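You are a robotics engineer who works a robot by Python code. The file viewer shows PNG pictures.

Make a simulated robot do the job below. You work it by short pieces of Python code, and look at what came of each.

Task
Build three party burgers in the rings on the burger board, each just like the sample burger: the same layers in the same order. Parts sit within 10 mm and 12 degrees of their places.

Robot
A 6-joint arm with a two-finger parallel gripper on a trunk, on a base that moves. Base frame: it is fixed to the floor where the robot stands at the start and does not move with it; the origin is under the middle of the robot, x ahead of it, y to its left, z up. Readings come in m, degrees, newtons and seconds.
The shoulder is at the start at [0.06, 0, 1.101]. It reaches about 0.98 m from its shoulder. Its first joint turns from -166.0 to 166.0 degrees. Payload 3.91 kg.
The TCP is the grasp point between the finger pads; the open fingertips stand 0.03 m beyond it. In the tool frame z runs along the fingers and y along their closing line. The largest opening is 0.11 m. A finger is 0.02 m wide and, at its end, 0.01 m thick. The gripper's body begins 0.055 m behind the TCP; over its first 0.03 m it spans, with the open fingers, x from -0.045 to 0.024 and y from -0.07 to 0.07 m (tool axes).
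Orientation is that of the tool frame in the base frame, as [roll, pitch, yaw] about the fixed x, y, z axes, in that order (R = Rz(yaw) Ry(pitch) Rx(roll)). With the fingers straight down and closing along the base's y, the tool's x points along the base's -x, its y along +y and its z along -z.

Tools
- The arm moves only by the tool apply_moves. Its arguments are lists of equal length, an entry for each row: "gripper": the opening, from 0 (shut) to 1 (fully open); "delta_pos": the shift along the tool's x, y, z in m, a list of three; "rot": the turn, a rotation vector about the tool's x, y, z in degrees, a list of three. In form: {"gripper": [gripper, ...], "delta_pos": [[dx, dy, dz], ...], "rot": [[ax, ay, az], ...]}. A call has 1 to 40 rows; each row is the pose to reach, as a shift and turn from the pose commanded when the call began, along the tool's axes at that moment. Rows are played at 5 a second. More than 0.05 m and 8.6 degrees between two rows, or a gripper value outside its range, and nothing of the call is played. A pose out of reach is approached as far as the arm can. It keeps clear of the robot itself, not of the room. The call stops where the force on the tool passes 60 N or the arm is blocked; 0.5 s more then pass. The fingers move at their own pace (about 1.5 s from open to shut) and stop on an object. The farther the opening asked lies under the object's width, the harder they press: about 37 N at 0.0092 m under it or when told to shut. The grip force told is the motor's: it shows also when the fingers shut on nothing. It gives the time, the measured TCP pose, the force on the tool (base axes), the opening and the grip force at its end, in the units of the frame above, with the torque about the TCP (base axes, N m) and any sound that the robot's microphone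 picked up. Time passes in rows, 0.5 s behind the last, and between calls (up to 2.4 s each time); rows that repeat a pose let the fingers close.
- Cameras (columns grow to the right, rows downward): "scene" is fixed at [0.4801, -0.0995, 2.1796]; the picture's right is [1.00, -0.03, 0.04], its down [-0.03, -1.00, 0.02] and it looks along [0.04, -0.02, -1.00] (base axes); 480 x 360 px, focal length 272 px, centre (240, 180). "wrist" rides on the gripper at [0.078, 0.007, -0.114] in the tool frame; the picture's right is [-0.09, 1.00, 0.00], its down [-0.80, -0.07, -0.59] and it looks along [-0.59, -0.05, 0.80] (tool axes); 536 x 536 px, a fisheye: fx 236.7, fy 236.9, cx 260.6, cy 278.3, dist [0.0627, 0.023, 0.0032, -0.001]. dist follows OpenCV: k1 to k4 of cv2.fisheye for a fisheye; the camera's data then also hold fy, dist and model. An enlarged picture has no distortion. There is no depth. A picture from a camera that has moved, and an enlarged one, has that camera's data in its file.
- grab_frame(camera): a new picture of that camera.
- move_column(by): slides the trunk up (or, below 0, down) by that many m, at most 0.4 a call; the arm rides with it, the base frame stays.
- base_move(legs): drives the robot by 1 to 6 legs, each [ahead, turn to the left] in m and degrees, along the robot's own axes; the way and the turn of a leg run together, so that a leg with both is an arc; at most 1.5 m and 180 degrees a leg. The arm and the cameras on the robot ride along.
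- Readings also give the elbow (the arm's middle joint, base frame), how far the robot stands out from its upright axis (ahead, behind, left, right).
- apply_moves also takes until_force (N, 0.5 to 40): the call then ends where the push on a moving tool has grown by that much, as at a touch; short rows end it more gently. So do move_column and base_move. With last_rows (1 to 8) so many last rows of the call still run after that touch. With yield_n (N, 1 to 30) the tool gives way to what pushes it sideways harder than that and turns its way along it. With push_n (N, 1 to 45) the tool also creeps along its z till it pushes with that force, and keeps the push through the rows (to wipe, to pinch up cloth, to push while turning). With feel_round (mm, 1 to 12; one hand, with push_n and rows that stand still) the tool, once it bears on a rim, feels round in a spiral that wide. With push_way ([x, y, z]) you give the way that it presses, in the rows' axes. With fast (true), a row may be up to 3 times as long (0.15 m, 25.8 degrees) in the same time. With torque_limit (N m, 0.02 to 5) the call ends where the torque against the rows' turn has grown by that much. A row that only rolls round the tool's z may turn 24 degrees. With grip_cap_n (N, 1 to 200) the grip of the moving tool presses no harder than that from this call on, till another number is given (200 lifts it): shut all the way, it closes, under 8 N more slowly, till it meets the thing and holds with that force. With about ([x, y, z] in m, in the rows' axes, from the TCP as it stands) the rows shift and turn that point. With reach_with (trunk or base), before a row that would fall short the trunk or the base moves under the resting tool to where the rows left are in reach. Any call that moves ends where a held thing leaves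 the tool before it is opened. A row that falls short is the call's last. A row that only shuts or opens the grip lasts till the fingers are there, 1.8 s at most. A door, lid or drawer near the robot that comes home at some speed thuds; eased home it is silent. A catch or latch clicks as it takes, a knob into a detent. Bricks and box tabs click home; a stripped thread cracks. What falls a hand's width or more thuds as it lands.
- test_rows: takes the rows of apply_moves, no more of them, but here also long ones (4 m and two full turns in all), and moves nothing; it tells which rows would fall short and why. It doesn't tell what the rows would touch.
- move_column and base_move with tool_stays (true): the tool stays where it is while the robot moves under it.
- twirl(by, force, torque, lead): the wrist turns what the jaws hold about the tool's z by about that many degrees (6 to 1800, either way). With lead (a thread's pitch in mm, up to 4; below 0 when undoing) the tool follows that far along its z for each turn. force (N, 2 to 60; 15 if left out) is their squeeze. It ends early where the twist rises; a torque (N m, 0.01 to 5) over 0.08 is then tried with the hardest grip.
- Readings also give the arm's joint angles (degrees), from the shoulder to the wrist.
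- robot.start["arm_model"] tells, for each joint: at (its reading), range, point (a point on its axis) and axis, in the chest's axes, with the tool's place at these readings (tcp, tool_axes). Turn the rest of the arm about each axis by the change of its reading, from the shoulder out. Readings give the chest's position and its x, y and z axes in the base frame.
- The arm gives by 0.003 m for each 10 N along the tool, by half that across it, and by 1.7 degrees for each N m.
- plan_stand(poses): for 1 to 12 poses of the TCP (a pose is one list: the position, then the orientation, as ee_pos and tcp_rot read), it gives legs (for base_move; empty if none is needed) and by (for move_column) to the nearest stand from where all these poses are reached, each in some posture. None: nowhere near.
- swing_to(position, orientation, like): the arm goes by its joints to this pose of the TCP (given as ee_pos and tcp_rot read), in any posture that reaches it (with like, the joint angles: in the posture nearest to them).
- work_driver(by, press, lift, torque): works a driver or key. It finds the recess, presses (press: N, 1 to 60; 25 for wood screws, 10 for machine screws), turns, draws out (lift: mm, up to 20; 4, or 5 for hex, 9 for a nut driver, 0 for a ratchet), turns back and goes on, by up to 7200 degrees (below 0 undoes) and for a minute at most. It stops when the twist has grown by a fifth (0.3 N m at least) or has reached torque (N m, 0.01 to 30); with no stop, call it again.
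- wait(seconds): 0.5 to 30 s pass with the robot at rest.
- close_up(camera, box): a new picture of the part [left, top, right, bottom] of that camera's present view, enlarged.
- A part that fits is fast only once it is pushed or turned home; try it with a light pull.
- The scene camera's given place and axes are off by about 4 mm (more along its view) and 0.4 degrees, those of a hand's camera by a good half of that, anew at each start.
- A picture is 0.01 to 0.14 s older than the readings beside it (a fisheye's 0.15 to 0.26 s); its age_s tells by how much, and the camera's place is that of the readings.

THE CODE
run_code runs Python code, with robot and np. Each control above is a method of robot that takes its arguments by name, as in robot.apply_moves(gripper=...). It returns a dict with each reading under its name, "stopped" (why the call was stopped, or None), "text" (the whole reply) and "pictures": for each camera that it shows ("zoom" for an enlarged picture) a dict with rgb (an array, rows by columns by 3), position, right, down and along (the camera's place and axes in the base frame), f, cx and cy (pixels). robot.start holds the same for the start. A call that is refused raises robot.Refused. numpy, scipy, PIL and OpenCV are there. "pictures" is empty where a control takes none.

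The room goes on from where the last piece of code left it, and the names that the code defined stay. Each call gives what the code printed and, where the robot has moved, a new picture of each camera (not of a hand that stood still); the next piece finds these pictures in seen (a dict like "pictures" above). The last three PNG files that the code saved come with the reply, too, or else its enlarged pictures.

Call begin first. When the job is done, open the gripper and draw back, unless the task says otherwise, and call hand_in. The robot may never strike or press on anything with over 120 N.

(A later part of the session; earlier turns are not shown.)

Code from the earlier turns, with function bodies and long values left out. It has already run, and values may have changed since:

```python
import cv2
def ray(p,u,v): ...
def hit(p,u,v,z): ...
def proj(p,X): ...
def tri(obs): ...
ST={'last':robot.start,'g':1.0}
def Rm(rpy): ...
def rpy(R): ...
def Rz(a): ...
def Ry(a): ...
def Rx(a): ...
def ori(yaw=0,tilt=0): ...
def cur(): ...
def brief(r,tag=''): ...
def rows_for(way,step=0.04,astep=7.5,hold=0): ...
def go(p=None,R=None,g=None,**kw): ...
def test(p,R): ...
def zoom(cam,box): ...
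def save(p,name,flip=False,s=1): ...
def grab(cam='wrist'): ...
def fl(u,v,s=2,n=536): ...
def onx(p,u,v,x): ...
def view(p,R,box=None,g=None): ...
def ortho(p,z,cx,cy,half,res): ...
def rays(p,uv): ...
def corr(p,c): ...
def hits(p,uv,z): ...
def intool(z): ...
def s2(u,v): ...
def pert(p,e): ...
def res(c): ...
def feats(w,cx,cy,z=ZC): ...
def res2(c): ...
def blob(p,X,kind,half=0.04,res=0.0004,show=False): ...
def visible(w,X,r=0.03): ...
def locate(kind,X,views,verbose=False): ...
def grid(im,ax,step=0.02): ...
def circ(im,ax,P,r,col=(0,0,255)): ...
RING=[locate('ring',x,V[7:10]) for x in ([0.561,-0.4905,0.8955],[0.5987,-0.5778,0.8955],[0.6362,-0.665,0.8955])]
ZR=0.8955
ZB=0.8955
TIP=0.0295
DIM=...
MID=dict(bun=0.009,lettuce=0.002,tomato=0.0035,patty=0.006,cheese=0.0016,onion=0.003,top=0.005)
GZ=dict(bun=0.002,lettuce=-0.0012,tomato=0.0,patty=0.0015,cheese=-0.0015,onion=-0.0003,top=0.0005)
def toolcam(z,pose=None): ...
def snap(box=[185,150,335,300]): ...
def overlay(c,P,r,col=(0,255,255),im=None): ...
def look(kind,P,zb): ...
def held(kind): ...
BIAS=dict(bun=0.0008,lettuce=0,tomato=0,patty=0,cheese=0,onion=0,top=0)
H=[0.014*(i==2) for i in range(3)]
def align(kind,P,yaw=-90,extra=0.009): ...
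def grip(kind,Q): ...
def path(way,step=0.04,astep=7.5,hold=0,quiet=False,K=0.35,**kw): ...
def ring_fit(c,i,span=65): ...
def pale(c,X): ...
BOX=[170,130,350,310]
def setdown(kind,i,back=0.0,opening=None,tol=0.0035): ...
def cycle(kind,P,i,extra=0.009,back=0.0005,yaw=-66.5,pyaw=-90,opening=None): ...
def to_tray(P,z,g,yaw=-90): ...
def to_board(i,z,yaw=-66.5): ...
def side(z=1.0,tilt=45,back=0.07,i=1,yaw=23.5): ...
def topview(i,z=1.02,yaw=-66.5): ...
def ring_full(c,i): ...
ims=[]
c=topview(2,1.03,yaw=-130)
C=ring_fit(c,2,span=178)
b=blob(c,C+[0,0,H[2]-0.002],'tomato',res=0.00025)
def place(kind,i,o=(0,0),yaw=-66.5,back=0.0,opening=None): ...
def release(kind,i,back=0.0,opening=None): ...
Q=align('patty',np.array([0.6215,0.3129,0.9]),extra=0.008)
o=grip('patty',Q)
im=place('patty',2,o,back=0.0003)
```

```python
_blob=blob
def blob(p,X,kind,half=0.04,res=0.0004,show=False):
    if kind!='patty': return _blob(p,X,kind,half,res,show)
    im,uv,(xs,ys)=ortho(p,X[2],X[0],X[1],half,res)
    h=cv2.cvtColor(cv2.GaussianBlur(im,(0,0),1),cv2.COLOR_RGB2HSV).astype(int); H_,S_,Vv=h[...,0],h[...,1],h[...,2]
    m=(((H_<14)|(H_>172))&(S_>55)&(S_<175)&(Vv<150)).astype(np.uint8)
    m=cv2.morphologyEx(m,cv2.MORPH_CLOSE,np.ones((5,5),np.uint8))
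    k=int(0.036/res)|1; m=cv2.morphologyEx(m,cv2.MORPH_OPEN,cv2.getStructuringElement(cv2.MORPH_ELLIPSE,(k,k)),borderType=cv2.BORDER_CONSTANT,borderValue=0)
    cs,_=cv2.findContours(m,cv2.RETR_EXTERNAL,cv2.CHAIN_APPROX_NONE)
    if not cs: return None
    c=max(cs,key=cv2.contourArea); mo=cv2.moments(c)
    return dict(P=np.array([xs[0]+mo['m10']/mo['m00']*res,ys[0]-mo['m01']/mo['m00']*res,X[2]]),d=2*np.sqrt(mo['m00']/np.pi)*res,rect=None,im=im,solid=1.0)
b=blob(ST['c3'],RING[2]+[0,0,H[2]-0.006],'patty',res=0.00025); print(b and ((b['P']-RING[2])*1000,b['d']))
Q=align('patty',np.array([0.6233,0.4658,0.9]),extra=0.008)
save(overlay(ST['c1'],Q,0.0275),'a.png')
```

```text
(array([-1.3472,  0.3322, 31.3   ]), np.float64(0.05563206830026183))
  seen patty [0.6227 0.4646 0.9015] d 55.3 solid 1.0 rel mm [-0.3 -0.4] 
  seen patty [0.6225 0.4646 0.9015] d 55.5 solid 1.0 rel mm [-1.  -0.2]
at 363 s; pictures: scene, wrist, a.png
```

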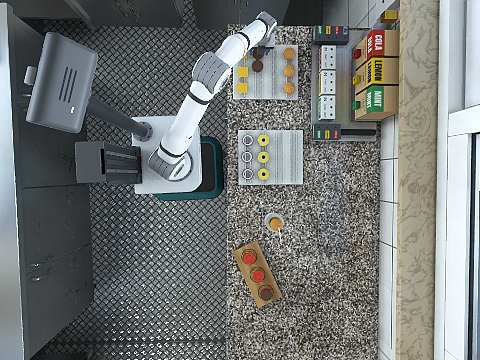

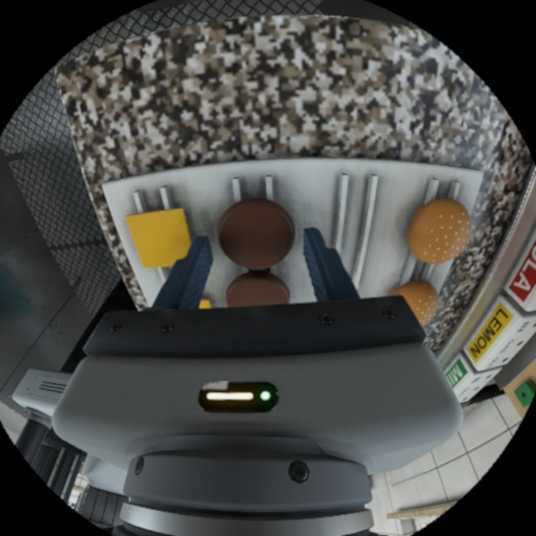

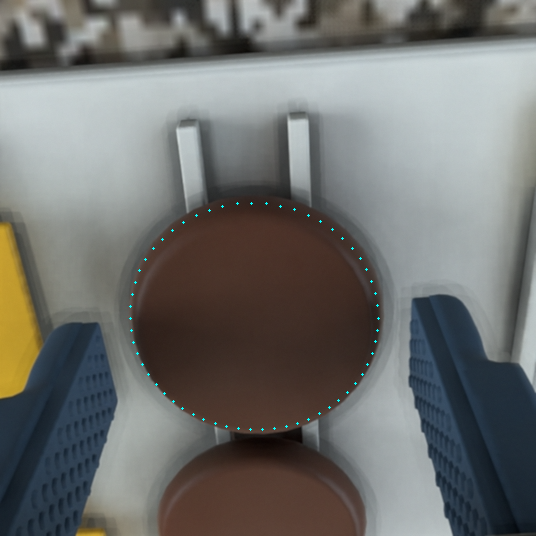

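```python
o=grip('patty',Q)
im=place('patty',1,o,back=0.0003); save(np.hstack([ST['im_held'],im]),'a.png')
Q=align('patty',np.array([0.6185,0.4056,0.9]),yaw=-108,extra=0.008)
save(overlay(ST['c1'],Q,0.0275),'b.png'); print(ST['last']['joint angles'])
```

```text
t 364.5 pos [0.6228, 0.4655, 0.9277] err mm [0.3 0.9 1.2] rot [180.0, 0.1, 90.1] F [0.11, -0.01, -1.13] w 0.0628 gf 0.0 stop None
t 366.3 pos [0.6227, 0.4651, 0.9283] err mm [0.1 0.2 1.4] rot [180.0, 0.1, 90.1] F [-0.28, -0.14, 0.57] w 0.0548 gf 7.4 stop None
  held offset (tool) mm [-0.1 -0.7] d 54.8 
t 367.5 pos [0.6242, 0.4667, 0.9582] err mm [1.6 1.8 1.3] rot [180.0, 0.1, 90.1] F [-0.4, -0.7, -1.0] w 0.0548 gf 7.3 stop None
t 375.4 pos [0.5987, -0.5775, 0.9686] err mm [ 0.   0.3 -1.2] rot [179.9, -0.1, 113.6] F [0.27, 0.09, -0.42] w 0.0548 gf 7.1 stop None
  ring seen off mm [ 0.8 -1.5] n 33 res 0.04
  touch True at mm -0.4 [0.4, -0.6, 0.5]
  ring seen off mm [ 1.8 -0.1] n 33 res 0.06
  error at touch mm 1.7
  ring seen off mm [ 0.9 -0.2] n 33 res 0.05
  placed off mm [-1.  -0.4] d 55.8 
  seen patty [0.6189 0.4071 0.9015] d 55.5 solid 1.0 rel mm [0.5 2. ] 
  seen patty [0.6193 0.4053 0.9015] d 55.1 solid 1.0 rel mm [ 0.8 -2.2] 
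[-48.1, 42.1, 0.0, 91.1, 0.2, 46.5, 157.4]
at 392 s; pictures: scene, wrist, a.png, b.png
```

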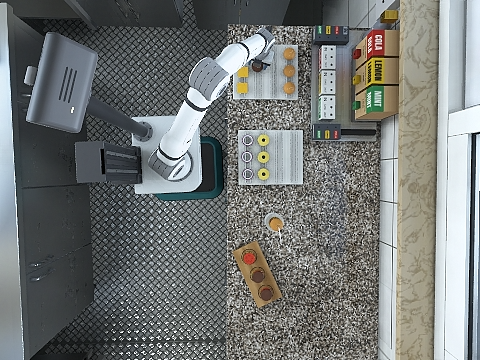

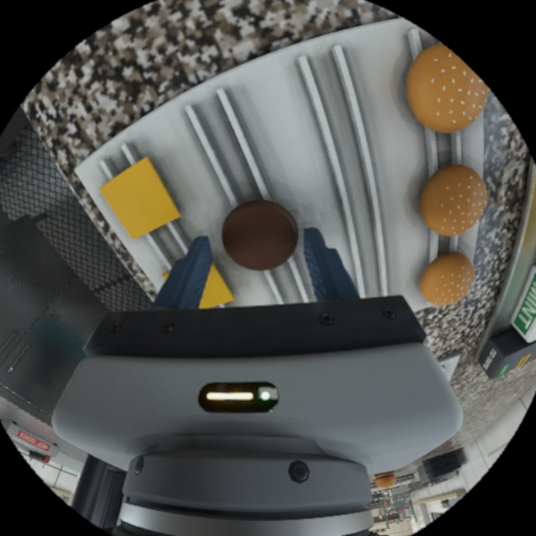

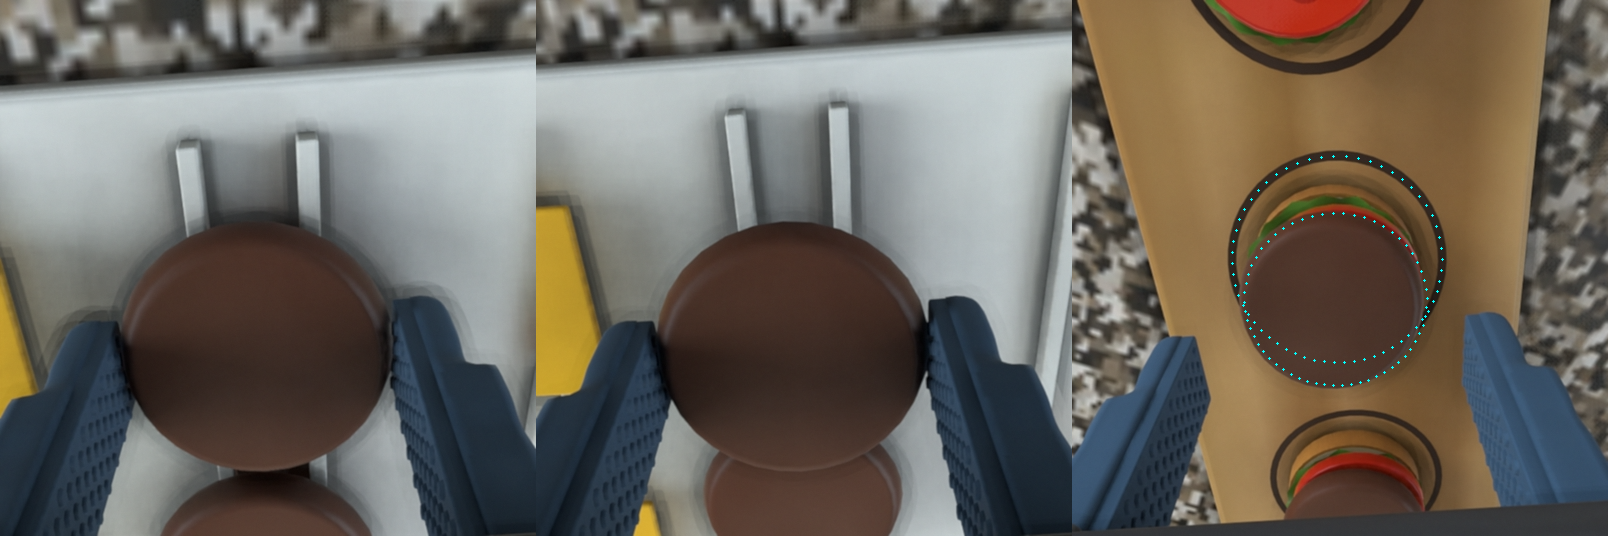

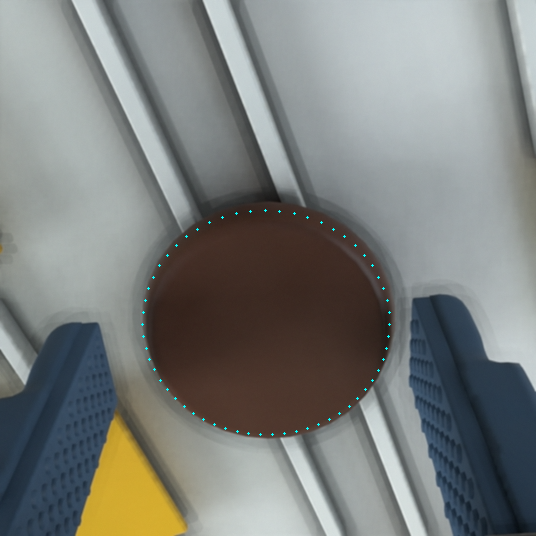

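```python
go([Q[0],Q[1],ST['cmd'][0][2]],ori(-114,0),step=0.01,hold=3)
b,c=look('patty',Q,ZR)
o=grip('patty',b['P'])
im=place('patty',0,o,back=0.0003); save(np.hstack([ST['im_held'],im]),'a.png')
Q=align('cheese',np.array([0.5473,0.3081,0.9]),yaw=-91,extra=0.010)
save(ST['c1'],'b.png'); print(H)
```

```text
t 393.0 pos [0.6179, 0.4047, 0.9426] err mm [-1.4 -0.6  0.4] rot [-180.0, -0.4, 66.0] F [0.28, 0.21, -0.18] w 0.0628 gf 0.1 stop None
  seen patty [0.6183 0.4055 0.9015] d 54.9 solid 1.0 rel mm [-0.5  0.4] 
t 394.4 pos [0.6181, 0.4062, 0.9275] err mm [-0.2  0.7  1. ] rot [-180.0, -0.4, 66.1] F [-0.19, 0.12, -0.34] w 0.0628 gf 0.1 stop None
t 396.4 pos [0.6184, 0.4063, 0.928] err mm [0.2 0.5 1.2] rot [-179.9, -0.3, 66.1] F [-0.26, -0.14, 0.46] w 0.0545 gf 9.9 stop None
  held offset (tool) mm [-0.3 -0.9] d 55.0 
t 397.6 pos [0.6176, 0.4058, 0.9572] err mm [-0.6  0.   0.4] rot [-180.0, -0.4, 66.1] F [-0.8, 0.0, -0.5] w 0.0545 gf 9.2 stop None
t 404.7 pos [0.5581, -0.4898, 0.9717] err mm [-3.   1.1  1.9] rot [179.9, 0.0, 113.4] F [0.15, -0.43, -0.52] w 0.0545 gf 9.3 stop None
  ring seen off mm [0.3 0.3] n 33 res 0.07
  touch True at mm -0.5 [-0.3, -0.6, 1.0]
  ring seen off mm [0.7 0.9] n 33 res 0.04
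  error at touch mm 0.7
  ring seen off mm [-0.2 -1.2] n 33 res 0.07
  placed off mm [-0.8  0.2] d 55.1 
  seen cheese [0.546  0.3074 0.8971] d 55.0 solid 0.991 rel mm [-0.9 -0.2] [ 0.0485  0.0495 -1.1935]
  seen cheese [0.5457 0.3088 0.8971] d 54.6 solid 0.991 rel mm [-0.8  1.6] [ 0.0481  0.049  -1.2189]
[0.0373, 0.0373, 0.0373]
at 421 s; pictures: scene, wrist, a.png, b.png
```

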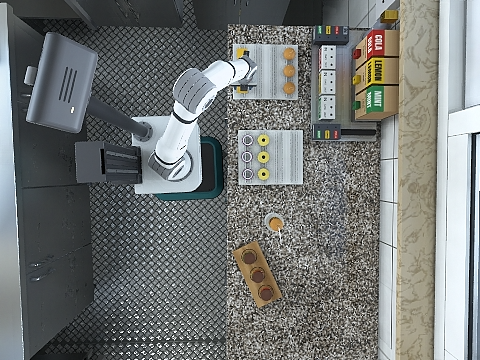

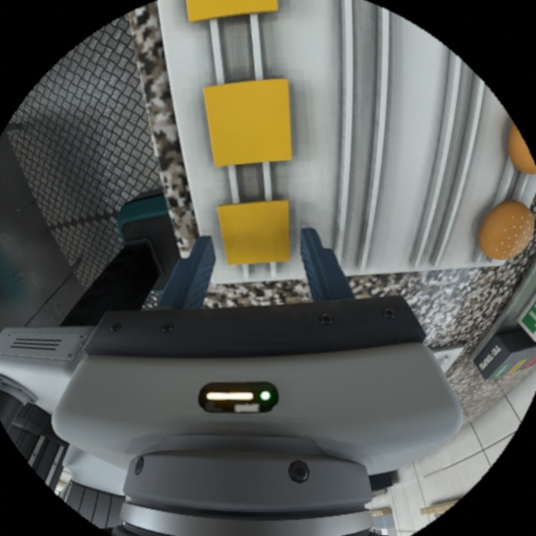

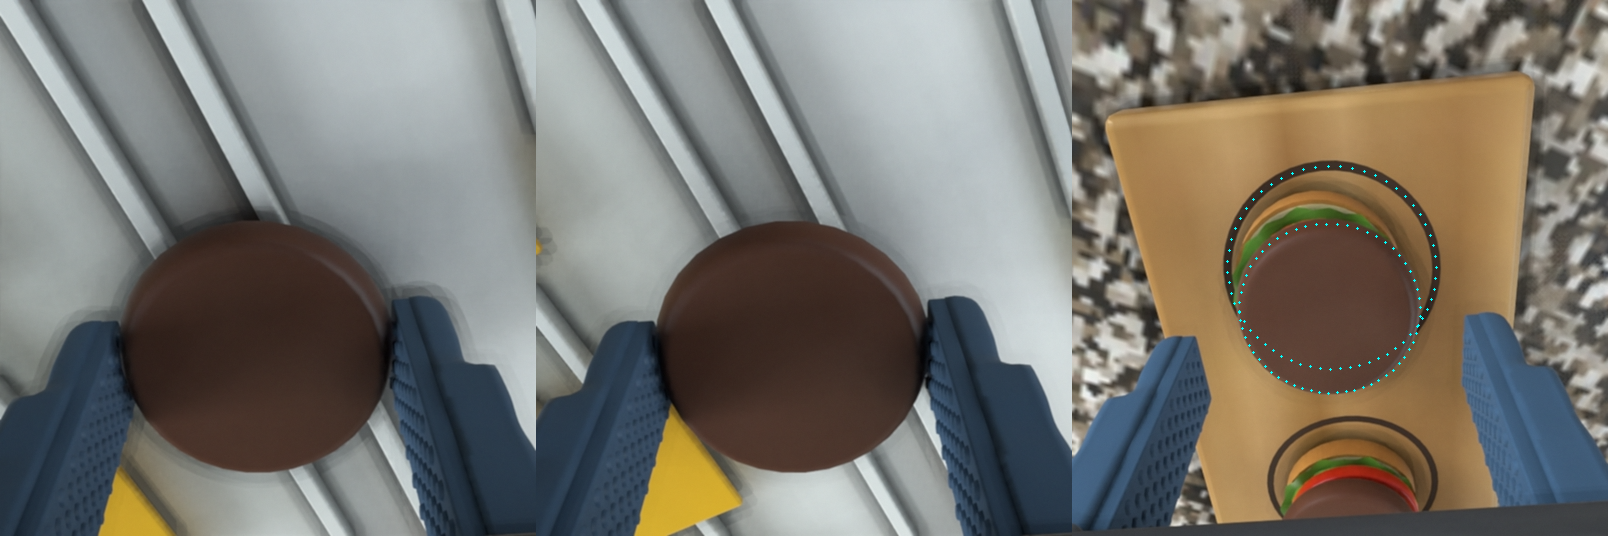

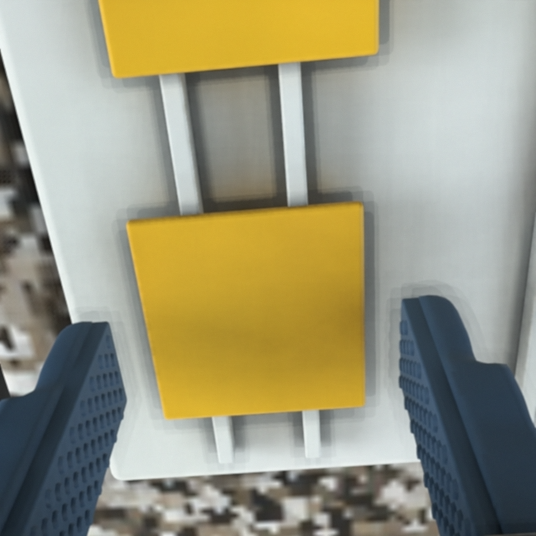

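```python
GZ['cheese']=-0.0018
o=grip('cheese',Q); save(ST['im_held'],'a.png')
```

```text
t 422.4 pos [0.546, 0.3089, 0.9241] err mm [0.3 0.1 0.9] rot [180.0, 0.2, 89.0] F [-0.14, 0.03, -0.43] w 0.0586 gf 0.2 stop None
t 424.8 pos [0.5459, 0.3091, 0.9238] err mm [0.1 0.2 0.3] rot [-179.9, 0.2, 89.0] F [-0.22, -0.03, 0.02] w 0.0474 gf 9.7 stop None
  held offset (tool) mm [-1.4 -0.1] d 54.6 [ 0.0482  0.049  -0.9878]
t 426.0 pos [0.546, 0.3084, 0.9534] err mm [ 0.2 -0.5 -0.1] rot [-179.9, 0.2, 89.0] F [-0.6, 0.4, -0.3] w 0.0474 gf 9.2 stop None
at 426 s; pictures: scene, wrist, a.png
```

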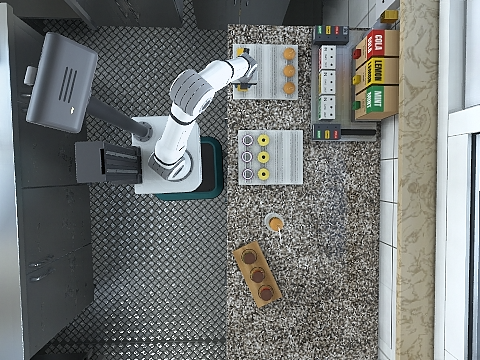

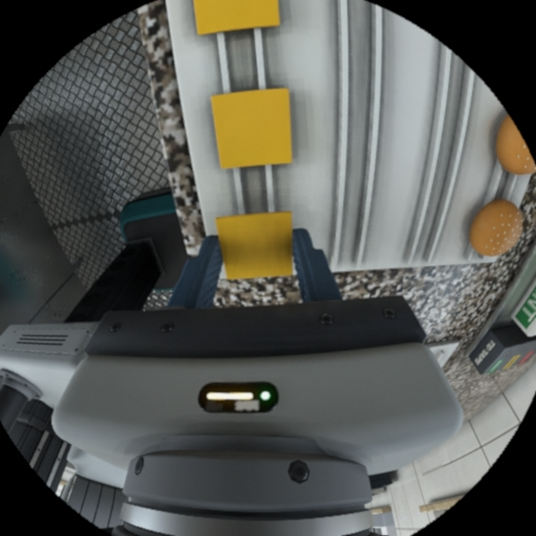

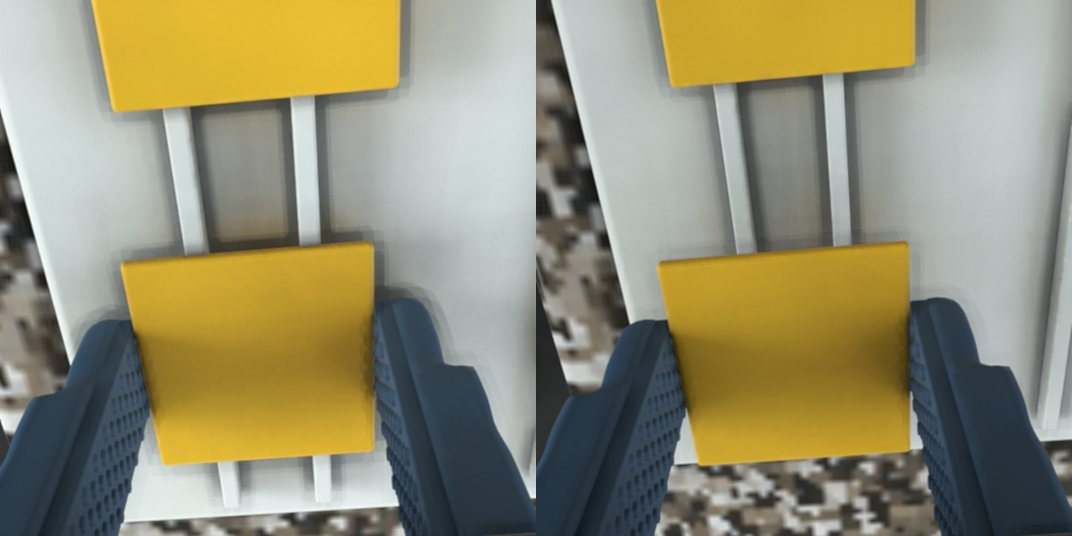

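```python
im=place('cheese',2,o,yaw=-38,back=0.0007); save(np.hstack([ST['c2']['rgb'],im]),'a.png')
```

```text
t 433.6 pos [0.6347, -0.6639, 0.9772] err mm [-1.6  0.9 -1.3] rot [179.8, -0.1, 141.9] F [0.25, 0.12, -0.3] w 0.0474 gf 9.3 stop None
  ring seen off mm [ 2.  -0.8] n 33 res 0.04
  touch True at mm 2.3 [0.3, -0.2, 0.7]
  ring seen off mm [ 0.9 -0.1] n 33 res 0.04
  error at touch mm 1.3
  ring seen off mm [ 0.2 -0.5] n 33 res 0.03
  placed off mm [-1.9  1.8] d 68.8 [  0.0773   0.0584 -49.0142]
at 441 s; pictures: scene, wrist, a.png
```

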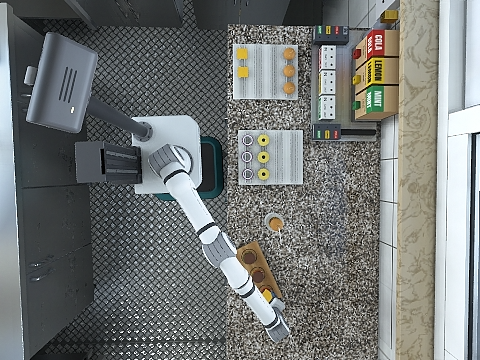

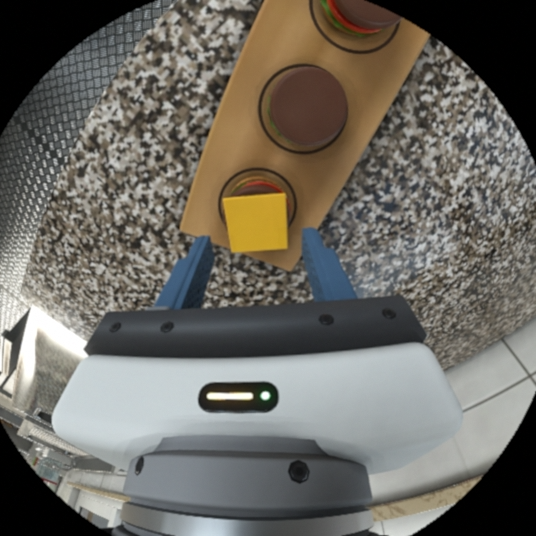

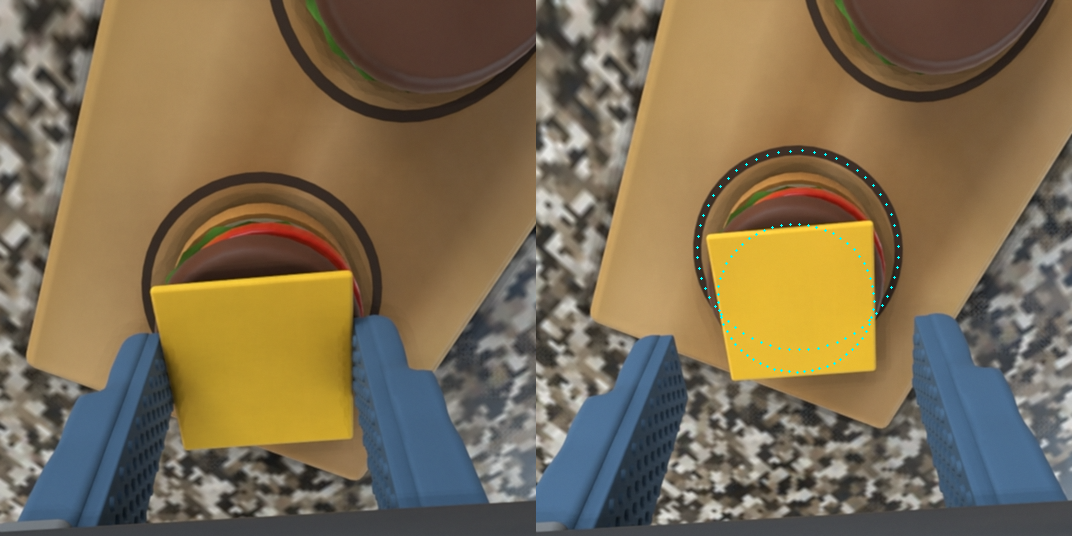

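```python
save(cycle('cheese',(0.5505,0.3818),1,extra=0.010,back=0.0007,yaw=-38,pyaw=-91),'a.png')
save(cycle('cheese',(0.551,0.466),0,extra=0.010,back=0.0007,yaw=-38,pyaw=-91),'b.png'); print(H)
```

```text
seen cheese [0.5516 0.3809 0.8971] d 54.6 solid 0.991 rel mm [ 1.6 -1.5] [ 0.0482  0.0492 -1.2189]
  seen cheese [0.5507 0.3817 0.8971] d 54.5 solid 0.992 rel mm [-1.4  0.7] [ 0.0481  0.0491 -1.1124]
t 451.6 pos [0.5526, 0.38, 0.922] err mm [ 1.9 -1.7 -1.2] rot [180.0, 0.1, 89.0] F [0.04, -0.05, 0.16] w 0.0578 gf 0.1 stop None
t 453.8 pos [0.5519, 0.3809, 0.923] err mm [ 0.6 -0.2  0.2] rot [180.0, 0.1, 89.0] F [-0.1, -0.15, 0.46] w 0.0473 gf 9.2 stop None
  held offset (tool) mm [ 0.4 -0.1] d 55.0 [ 0.0488  0.0493 -0.7441]
t 455.1 pos [0.5516, 0.379, 0.9536] err mm [ 0.3 -2.1  0.8] rot [180.0, 0.1, 89.0] F [0.5, 0.5, 0.2] w 0.0473 gf 8.7 stop None
t 462.4 pos [0.6003, -0.5762, 0.9782] err mm [ 1.6  1.6 -0.3] rot [-179.9, -0.1, 142.0] F [0.3, 0.25, -0.35] w 0.0473 gf 8.9 stop None
  ring seen off mm [1.1 0.3] n 33 res 0.05
  touch True at mm 1.9 [-0.1, 1.1, -0.1]
  ring seen off mm [0.5 0.8] n 33 res 0.05
  error at touch mm 0.8
  ring seen off mm [1.3 0.4] n 33 res 0.05
  placed off mm [ 1.2 -3.3] d 75.2 [  0.0779   0.0748 -85.3549]
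  seen cheese [0.5489 0.4672 0.8971] d 54.6 solid 0.99 rel mm [-2.8  1.1] [ 0.0481  0.0492 -1.302 ]
  seen cheese [0.5488 0.4665 0.8971] d 54.8 solid 0.991 rel mm [ 0.1 -0.6] [ 0.0483  0.0495 -1.2454]
t 482.1 pos [0.5481, 0.4669, 0.9224] err mm [-0.7  0.4 -0.8] rot [-179.7, 0.0, 89.1] F [0.14, -0.37, -0.17] w 0.0619 gf 0.0 stop None
t 484.1 pos [0.5478, 0.4664, 0.9248] err mm [-0.7 -0.3  1.9] rot [-179.7, 0.0, 89.1] F [0.14, -0.04, 0.17] w 0.0475 gf 9.5 stop None
  held offset (tool) mm [ 1.1 -0.1] d 54.6 [ 0.0483  0.0491 -1.1771]
t 485.3 pos [0.5497, 0.4662, 0.954] err mm [ 1.2 -0.5  1.1] rot [-179.7, 0.0, 89.1] F [0.5, 0.7, -0.1] w 0.0475 gf 9.9 stop None
t 492.8 pos [0.5599, -0.4959, 0.9811] err mm [-1.2 -5.   2.6] rot [180.0, 0.2, 142.0] F [-0.08, -0.03, -0.19] w 0.0475 gf 10.1 stop None
  ring seen off mm [ 1.  -0.4] n 33 res 0.04
  touch True at mm 1.3 [-0.2, -0.3, 1.5]
  ring seen off mm [ 2.  -1.8] n 33 res 0.06
  error at touch mm 1.7
  ring seen off mm [ 1.2 -1.4] n 33 res 0.09
  placed off mm [ 1.8 -3.1] d 75.0 [  0.0778   0.0748 -84.3594]
[0.0406, 0.0406, 0.0406]
at 500 s; pictures: scene, wrist, a.png, b.png
```

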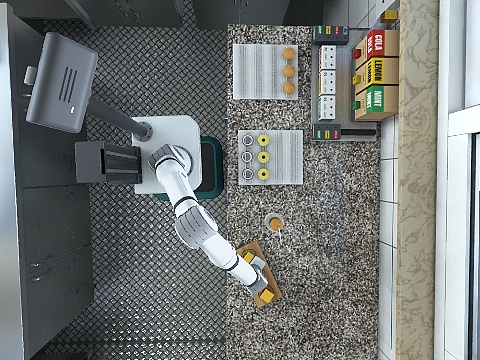

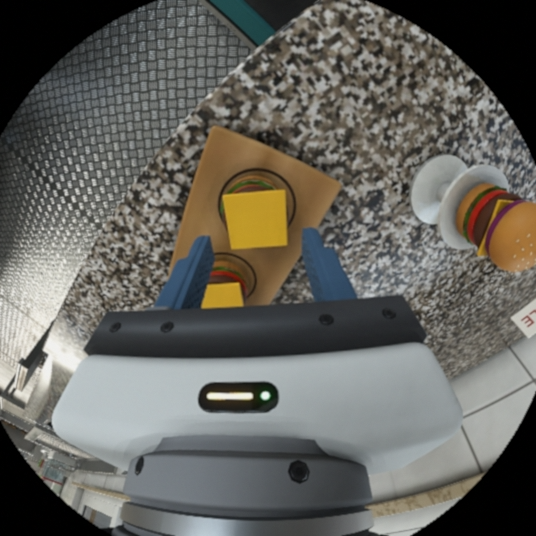

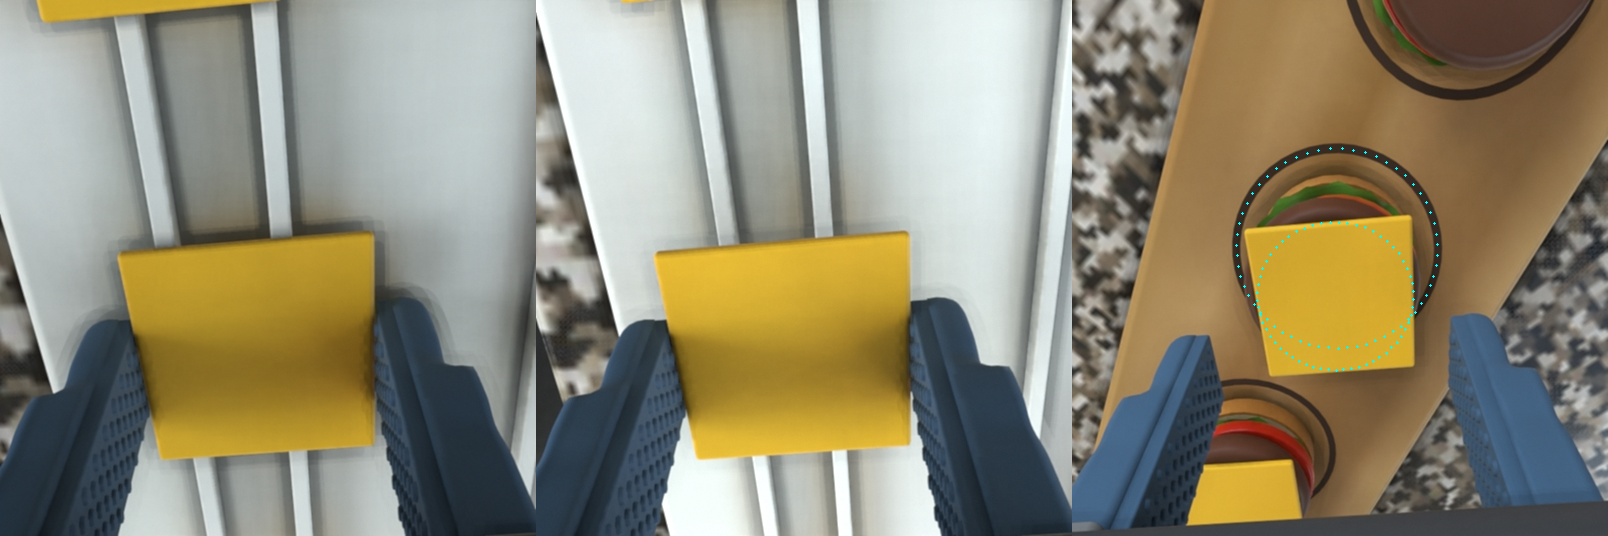

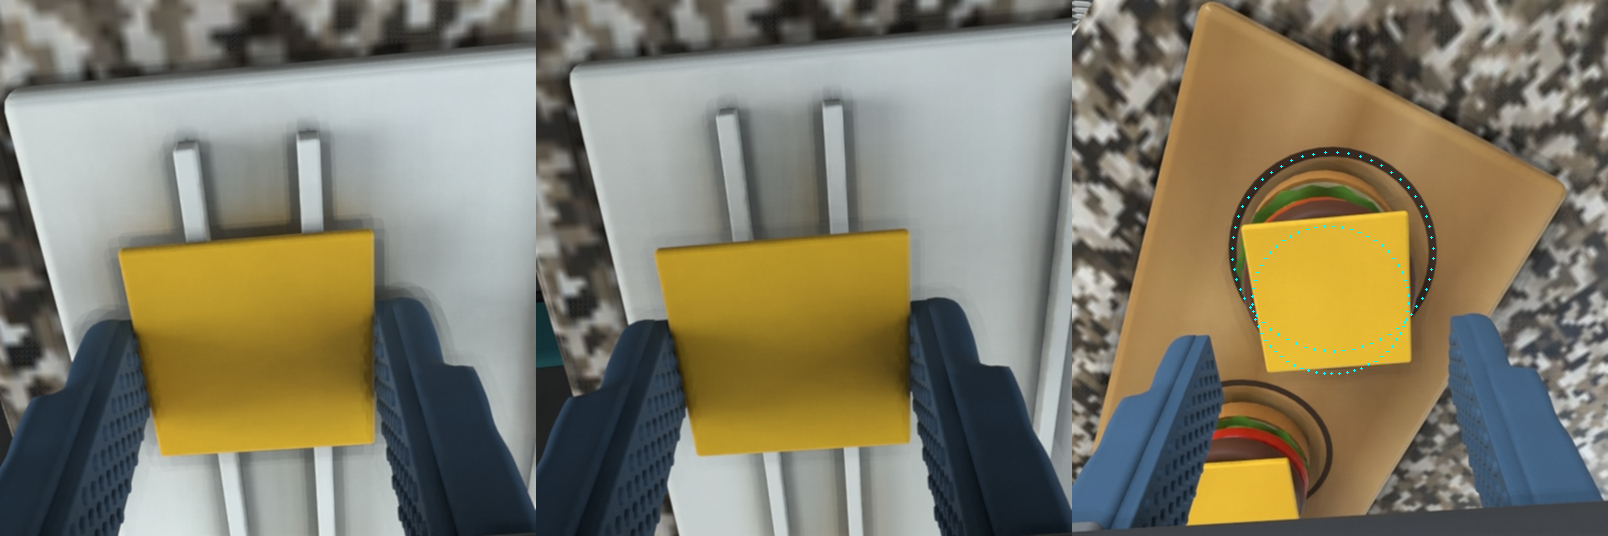

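```python
Q=align('onion',np.array([0.5625,-0.0975,0.9]),extra=0.008)
save(overlay(ST['c1'],Q,0.0265),'a.png')
o=grip('onion',Q); save(ST['im_held'],'b.png')
```

```text
seen onion [ 0.563  -0.0992  0.8985] d 53.3 solid 0.994 rel mm [ 0.1 -1.7] 
  seen onion [ 0.5628 -0.0988  0.8985] d 53.2 solid 0.994 rel mm [-0.6  0.3] 
t 508.5 pos [0.5632, -0.0985, 0.925] err mm [0.4 0.3 0.3] rot [179.9, 0.0, 89.7] F [-0.27, 0.19, -0.16] w 0.0604 gf 0.1 stop None
t 510.5 pos [0.5635, -0.0982, 0.9246] err mm [ 0.5  0.5 -0.2] rot [179.9, 0.0, 89.8] F [0.0, -0.07, 0.54] w 0.0537 gf 4.8 stop None
  held offset (tool) mm [-0.9 -0.2] d 53.7 
t 511.9 pos [0.5644, -0.0999, 0.955] err mm [ 1.4 -1.2  0.2] rot [179.9, 0.0, 89.8] F [-0.1, -0.7, -0.4] w 0.0537 gf 5.3 stop None
at 512 s; pictures: scene, wrist, a.png, b.png
```

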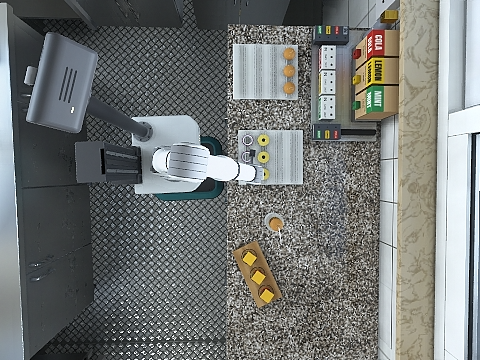

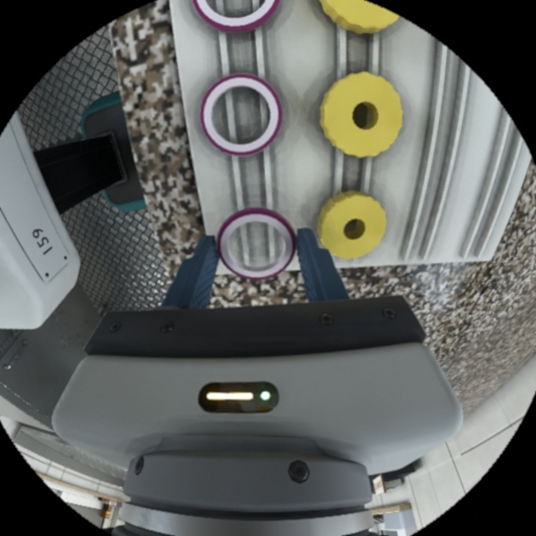

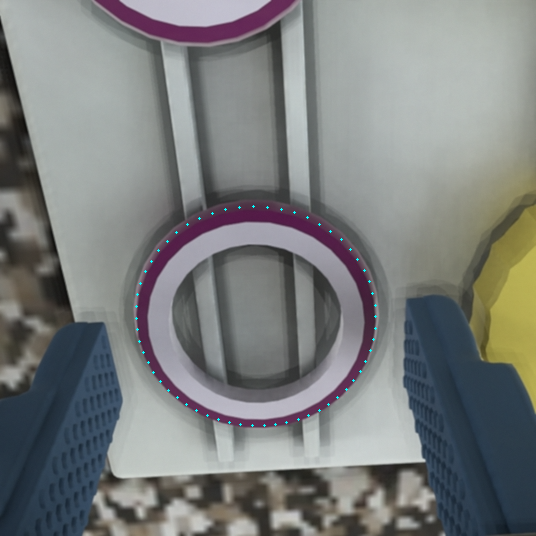

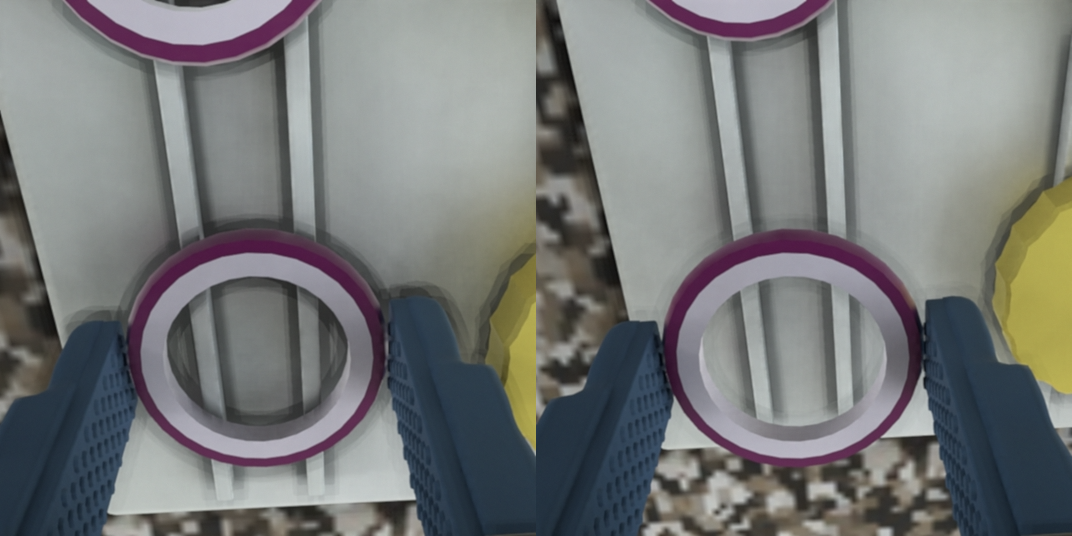

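```python
DIM['onion']=(0.054,0.006)
im=place('onion',2,o,yaw=-38,back=0.0003); save(np.hstack([ST['c2']['rgb'],im]),'a.png')
```

```text
t 517.9 pos [0.6366, -0.6626, 0.9849] err mm [0.3 2.2 1.6] rot [-179.9, 0.0, 142.0] F [0.21, -0.17, -0.54] w 0.0537 gf 5.5 stop None
  ring seen off mm [ 1.7 -0.5] n 33 res 0.04
  touch True at mm -2.3 [0.3, 0.1, 0.8]
  ring seen off mm [1.6 0.8] n 33 res 0.06
  error at touch mm 1.3
  ring seen off mm [1.8 0.3] n 33 res 0.07
  placed off mm [-1.3 -0.3] d 53.0
at 526 s; pictures: scene, wrist, a.png
```

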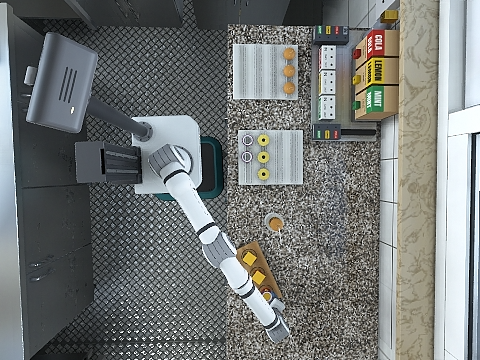

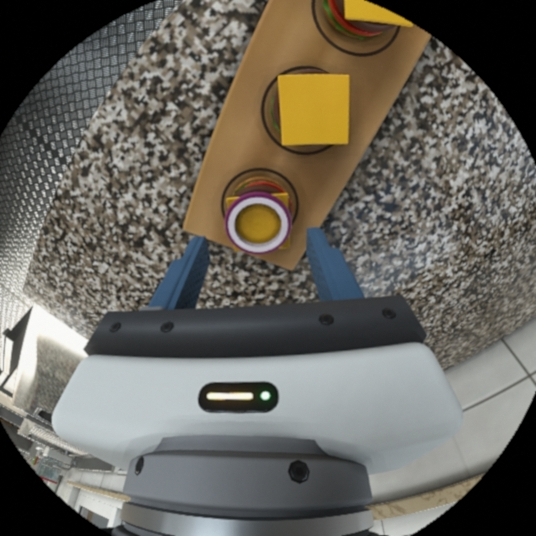

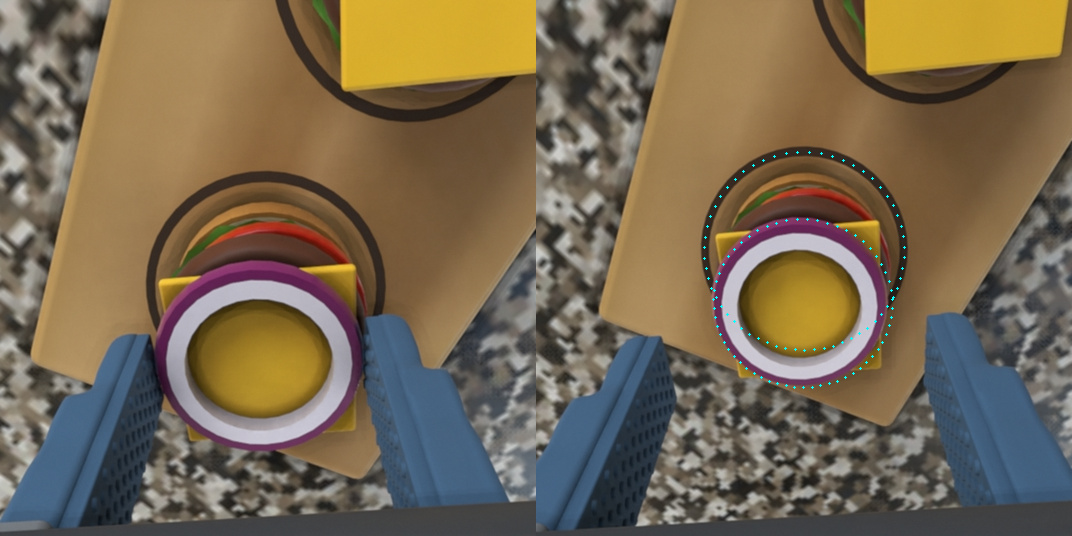

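```python
H[:]=[h-0.001 for h in H]
save(cycle('onion',(0.560,-0.0165),1,extra=0.008,back=0.0003,yaw=-38),'a.png')
save(cycle('onion',(0.565,0.063),0,extra=0.008,back=0.0003,yaw=-38),'b.png'); print(H)
```

```text
seen onion [ 0.5599 -0.019   0.8985] d 53.5 solid 0.993 rel mm [-0.3 -2.3] 
  seen onion [ 0.5605 -0.0182  0.8985] d 53.5 solid 0.993 rel mm [0.5 0.7] 
t 535.0 pos [0.5602, -0.0188, 0.9256] err mm [-0.3 -0.6  0.9] rot [179.6, 0.1, 89.7] F [0.14, 0.14, -0.04] w 0.0618 gf 0.0 stop None
t 537.0 pos [0.5604, -0.0186, 0.9256] err mm [ 0.  -0.2  0.6] rot [179.6, 0.1, 89.7] F [0.18, 0.03, -0.03] w 0.0534 gf 10.0 stop None
  held offset (tool) mm [ 0.5 -0.2] d 54.0 
t 538.2 pos [0.5598, -0.0185, 0.9555] err mm [-0.6 -0.1  0.5] rot [179.6, 0.1, 89.7] F [-0.5, 0.4, -0.4] w 0.0534 gf 9.5 stop None
t 543.9 pos [0.598, -0.5763, 0.9816] err mm [-0.7  1.5 -0.7] rot [-179.9, -0.3, 142.0] F [-0.07, -0.45, -0.34] w 0.0534 gf 9.0 stop None
  ring seen off mm [1.2 0.2] n 33 res 0.05
  touch True at mm -0.4 [-0.1, -0.1, 0.5]
  ring seen off mm [0.3 0. ] n 33 res 0.03
  error at touch mm 0.9
  ring seen off mm [-0.4 -0.6] n 33 res 0.05
  placed off mm [0.8 1.7] d 53.6 
  seen onion [0.5662 0.0601 0.8985] d 53.3 solid 0.994 rel mm [ 2.1 -2.7] 
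  seen onion [0.5672 0.06   0.8985] d 53.9 solid 0.994 rel mm [1.6 0.3] 
t 560.7 pos [0.5682, 0.0582, 0.9245] err mm [ 1.  -1.8 -0.2] rot [-180.0, 0.1, 90.1] F [0.25, 0.06, -0.8] w 0.0631 gf 0.1 stop None
t 562.7 pos [0.5679, 0.0583, 0.925] err mm [ 0.4 -1.1  0.4] rot [179.9, 0.2, 90.2] F [-0.08, 0.12, 0.41] w 0.0536 gf 9.4 stop None
  held offset (tool) mm [ 0.5 -0.3] d 53.9 
t 564.1 pos [0.5671, 0.0607, 0.956] err mm [-0.4  1.3  1.4] rot [179.9, 0.2, 90.2] F [0.2, 0.5, -0.5] w 0.0536 gf 9.2 stop None
t 569.1 pos [0.5608, -0.4885, 0.9818] err mm [-0.3  2.4 -0.5] rot [179.7, 0.0, 141.8] F [-0.06, -0.37, -0.31] w 0.0536 gf 9.4 stop None
  ring seen off mm [0.8 0.5] n 33 res 0.06
  touch True at mm -0.7 [0.4, -0.6, 0.5]
  ring seen off mm [1.3 0.7] n 33 res 0.05
  error at touch mm 0.6
  ring seen off mm [0.3 0.6] n 33 res 0.07
  placed off mm [-1.3 -1. ] d 53.5 
[0.045599999999999995, 0.045599999999999995, 0.045599999999999995]
at 577 s; pictures: scene, wrist, a.png, b.png
```

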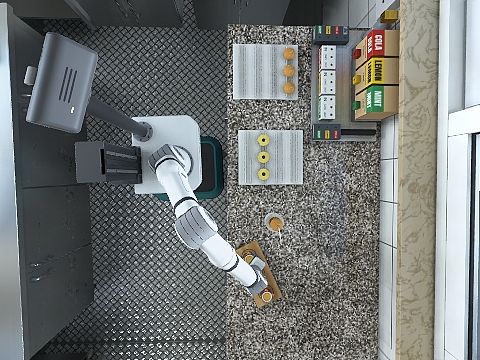

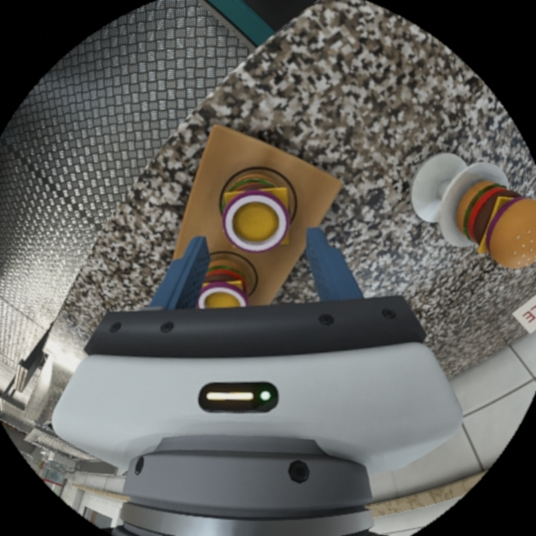

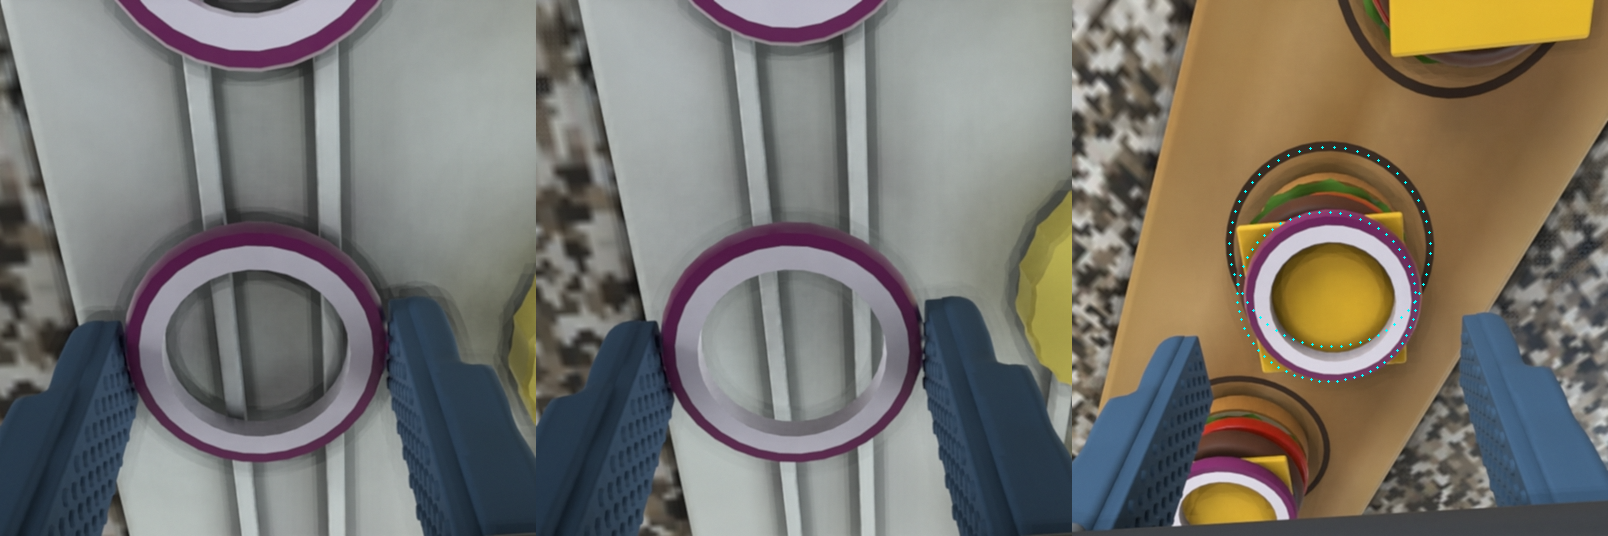

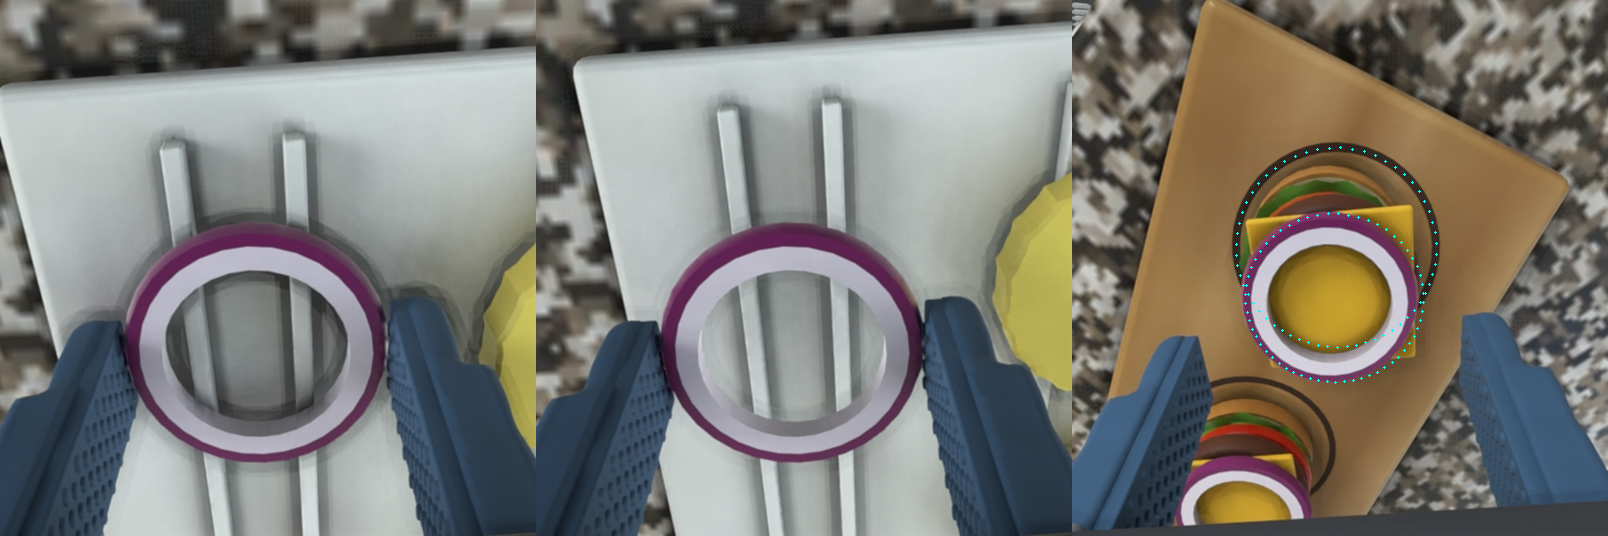

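```python
BIAS['top']=0.0016
Q=align('top',np.array([0.768,0.304,0.9]),extra=0.010)
save(overlay(ST['c1'],[Q[0],Q[1],ZR+0.001],0.028),'a.png')
o=grip('top',Q); save(ST['im_held'],'b.png')
```

```text
seen top [0.769  0.3016 0.9005] d 59.0 solid 0.994 rel mm [ 1.5 -1.4] 
  seen top [0.7675 0.3007 0.9005] d 59.3 solid 0.994 rel mm [-1.5 -2.9] 
t 587.2 pos [0.7689, 0.3021, 0.9249] err mm [ 1.4 -0.2 -0.6] rot [-179.9, 0.0, 90.1] F [0.05, 0.15, 0.28] w 0.0666 gf 0.0 stop None
t 589.4 pos [0.7687, 0.3024, 0.9251] err mm [ 0.7  0.2 -0.2] rot [-179.9, 0.0, 90.1] F [-0.05, -0.09, 0.39] w 0.0545 gf 5.7 stop None
  held offset (tool) mm [-1.4 -0.5] d 60.6 
t 590.6 pos [0.7694, 0.3026, 0.954] err mm [ 1.4  0.4 -1.3] rot [-179.9, 0.1, 90.1] F [0.1, 1.1, 0.0] w 0.0545 gf 5.5 stop None
at 591 s; pictures: scene, wrist, a.png, b.png
```

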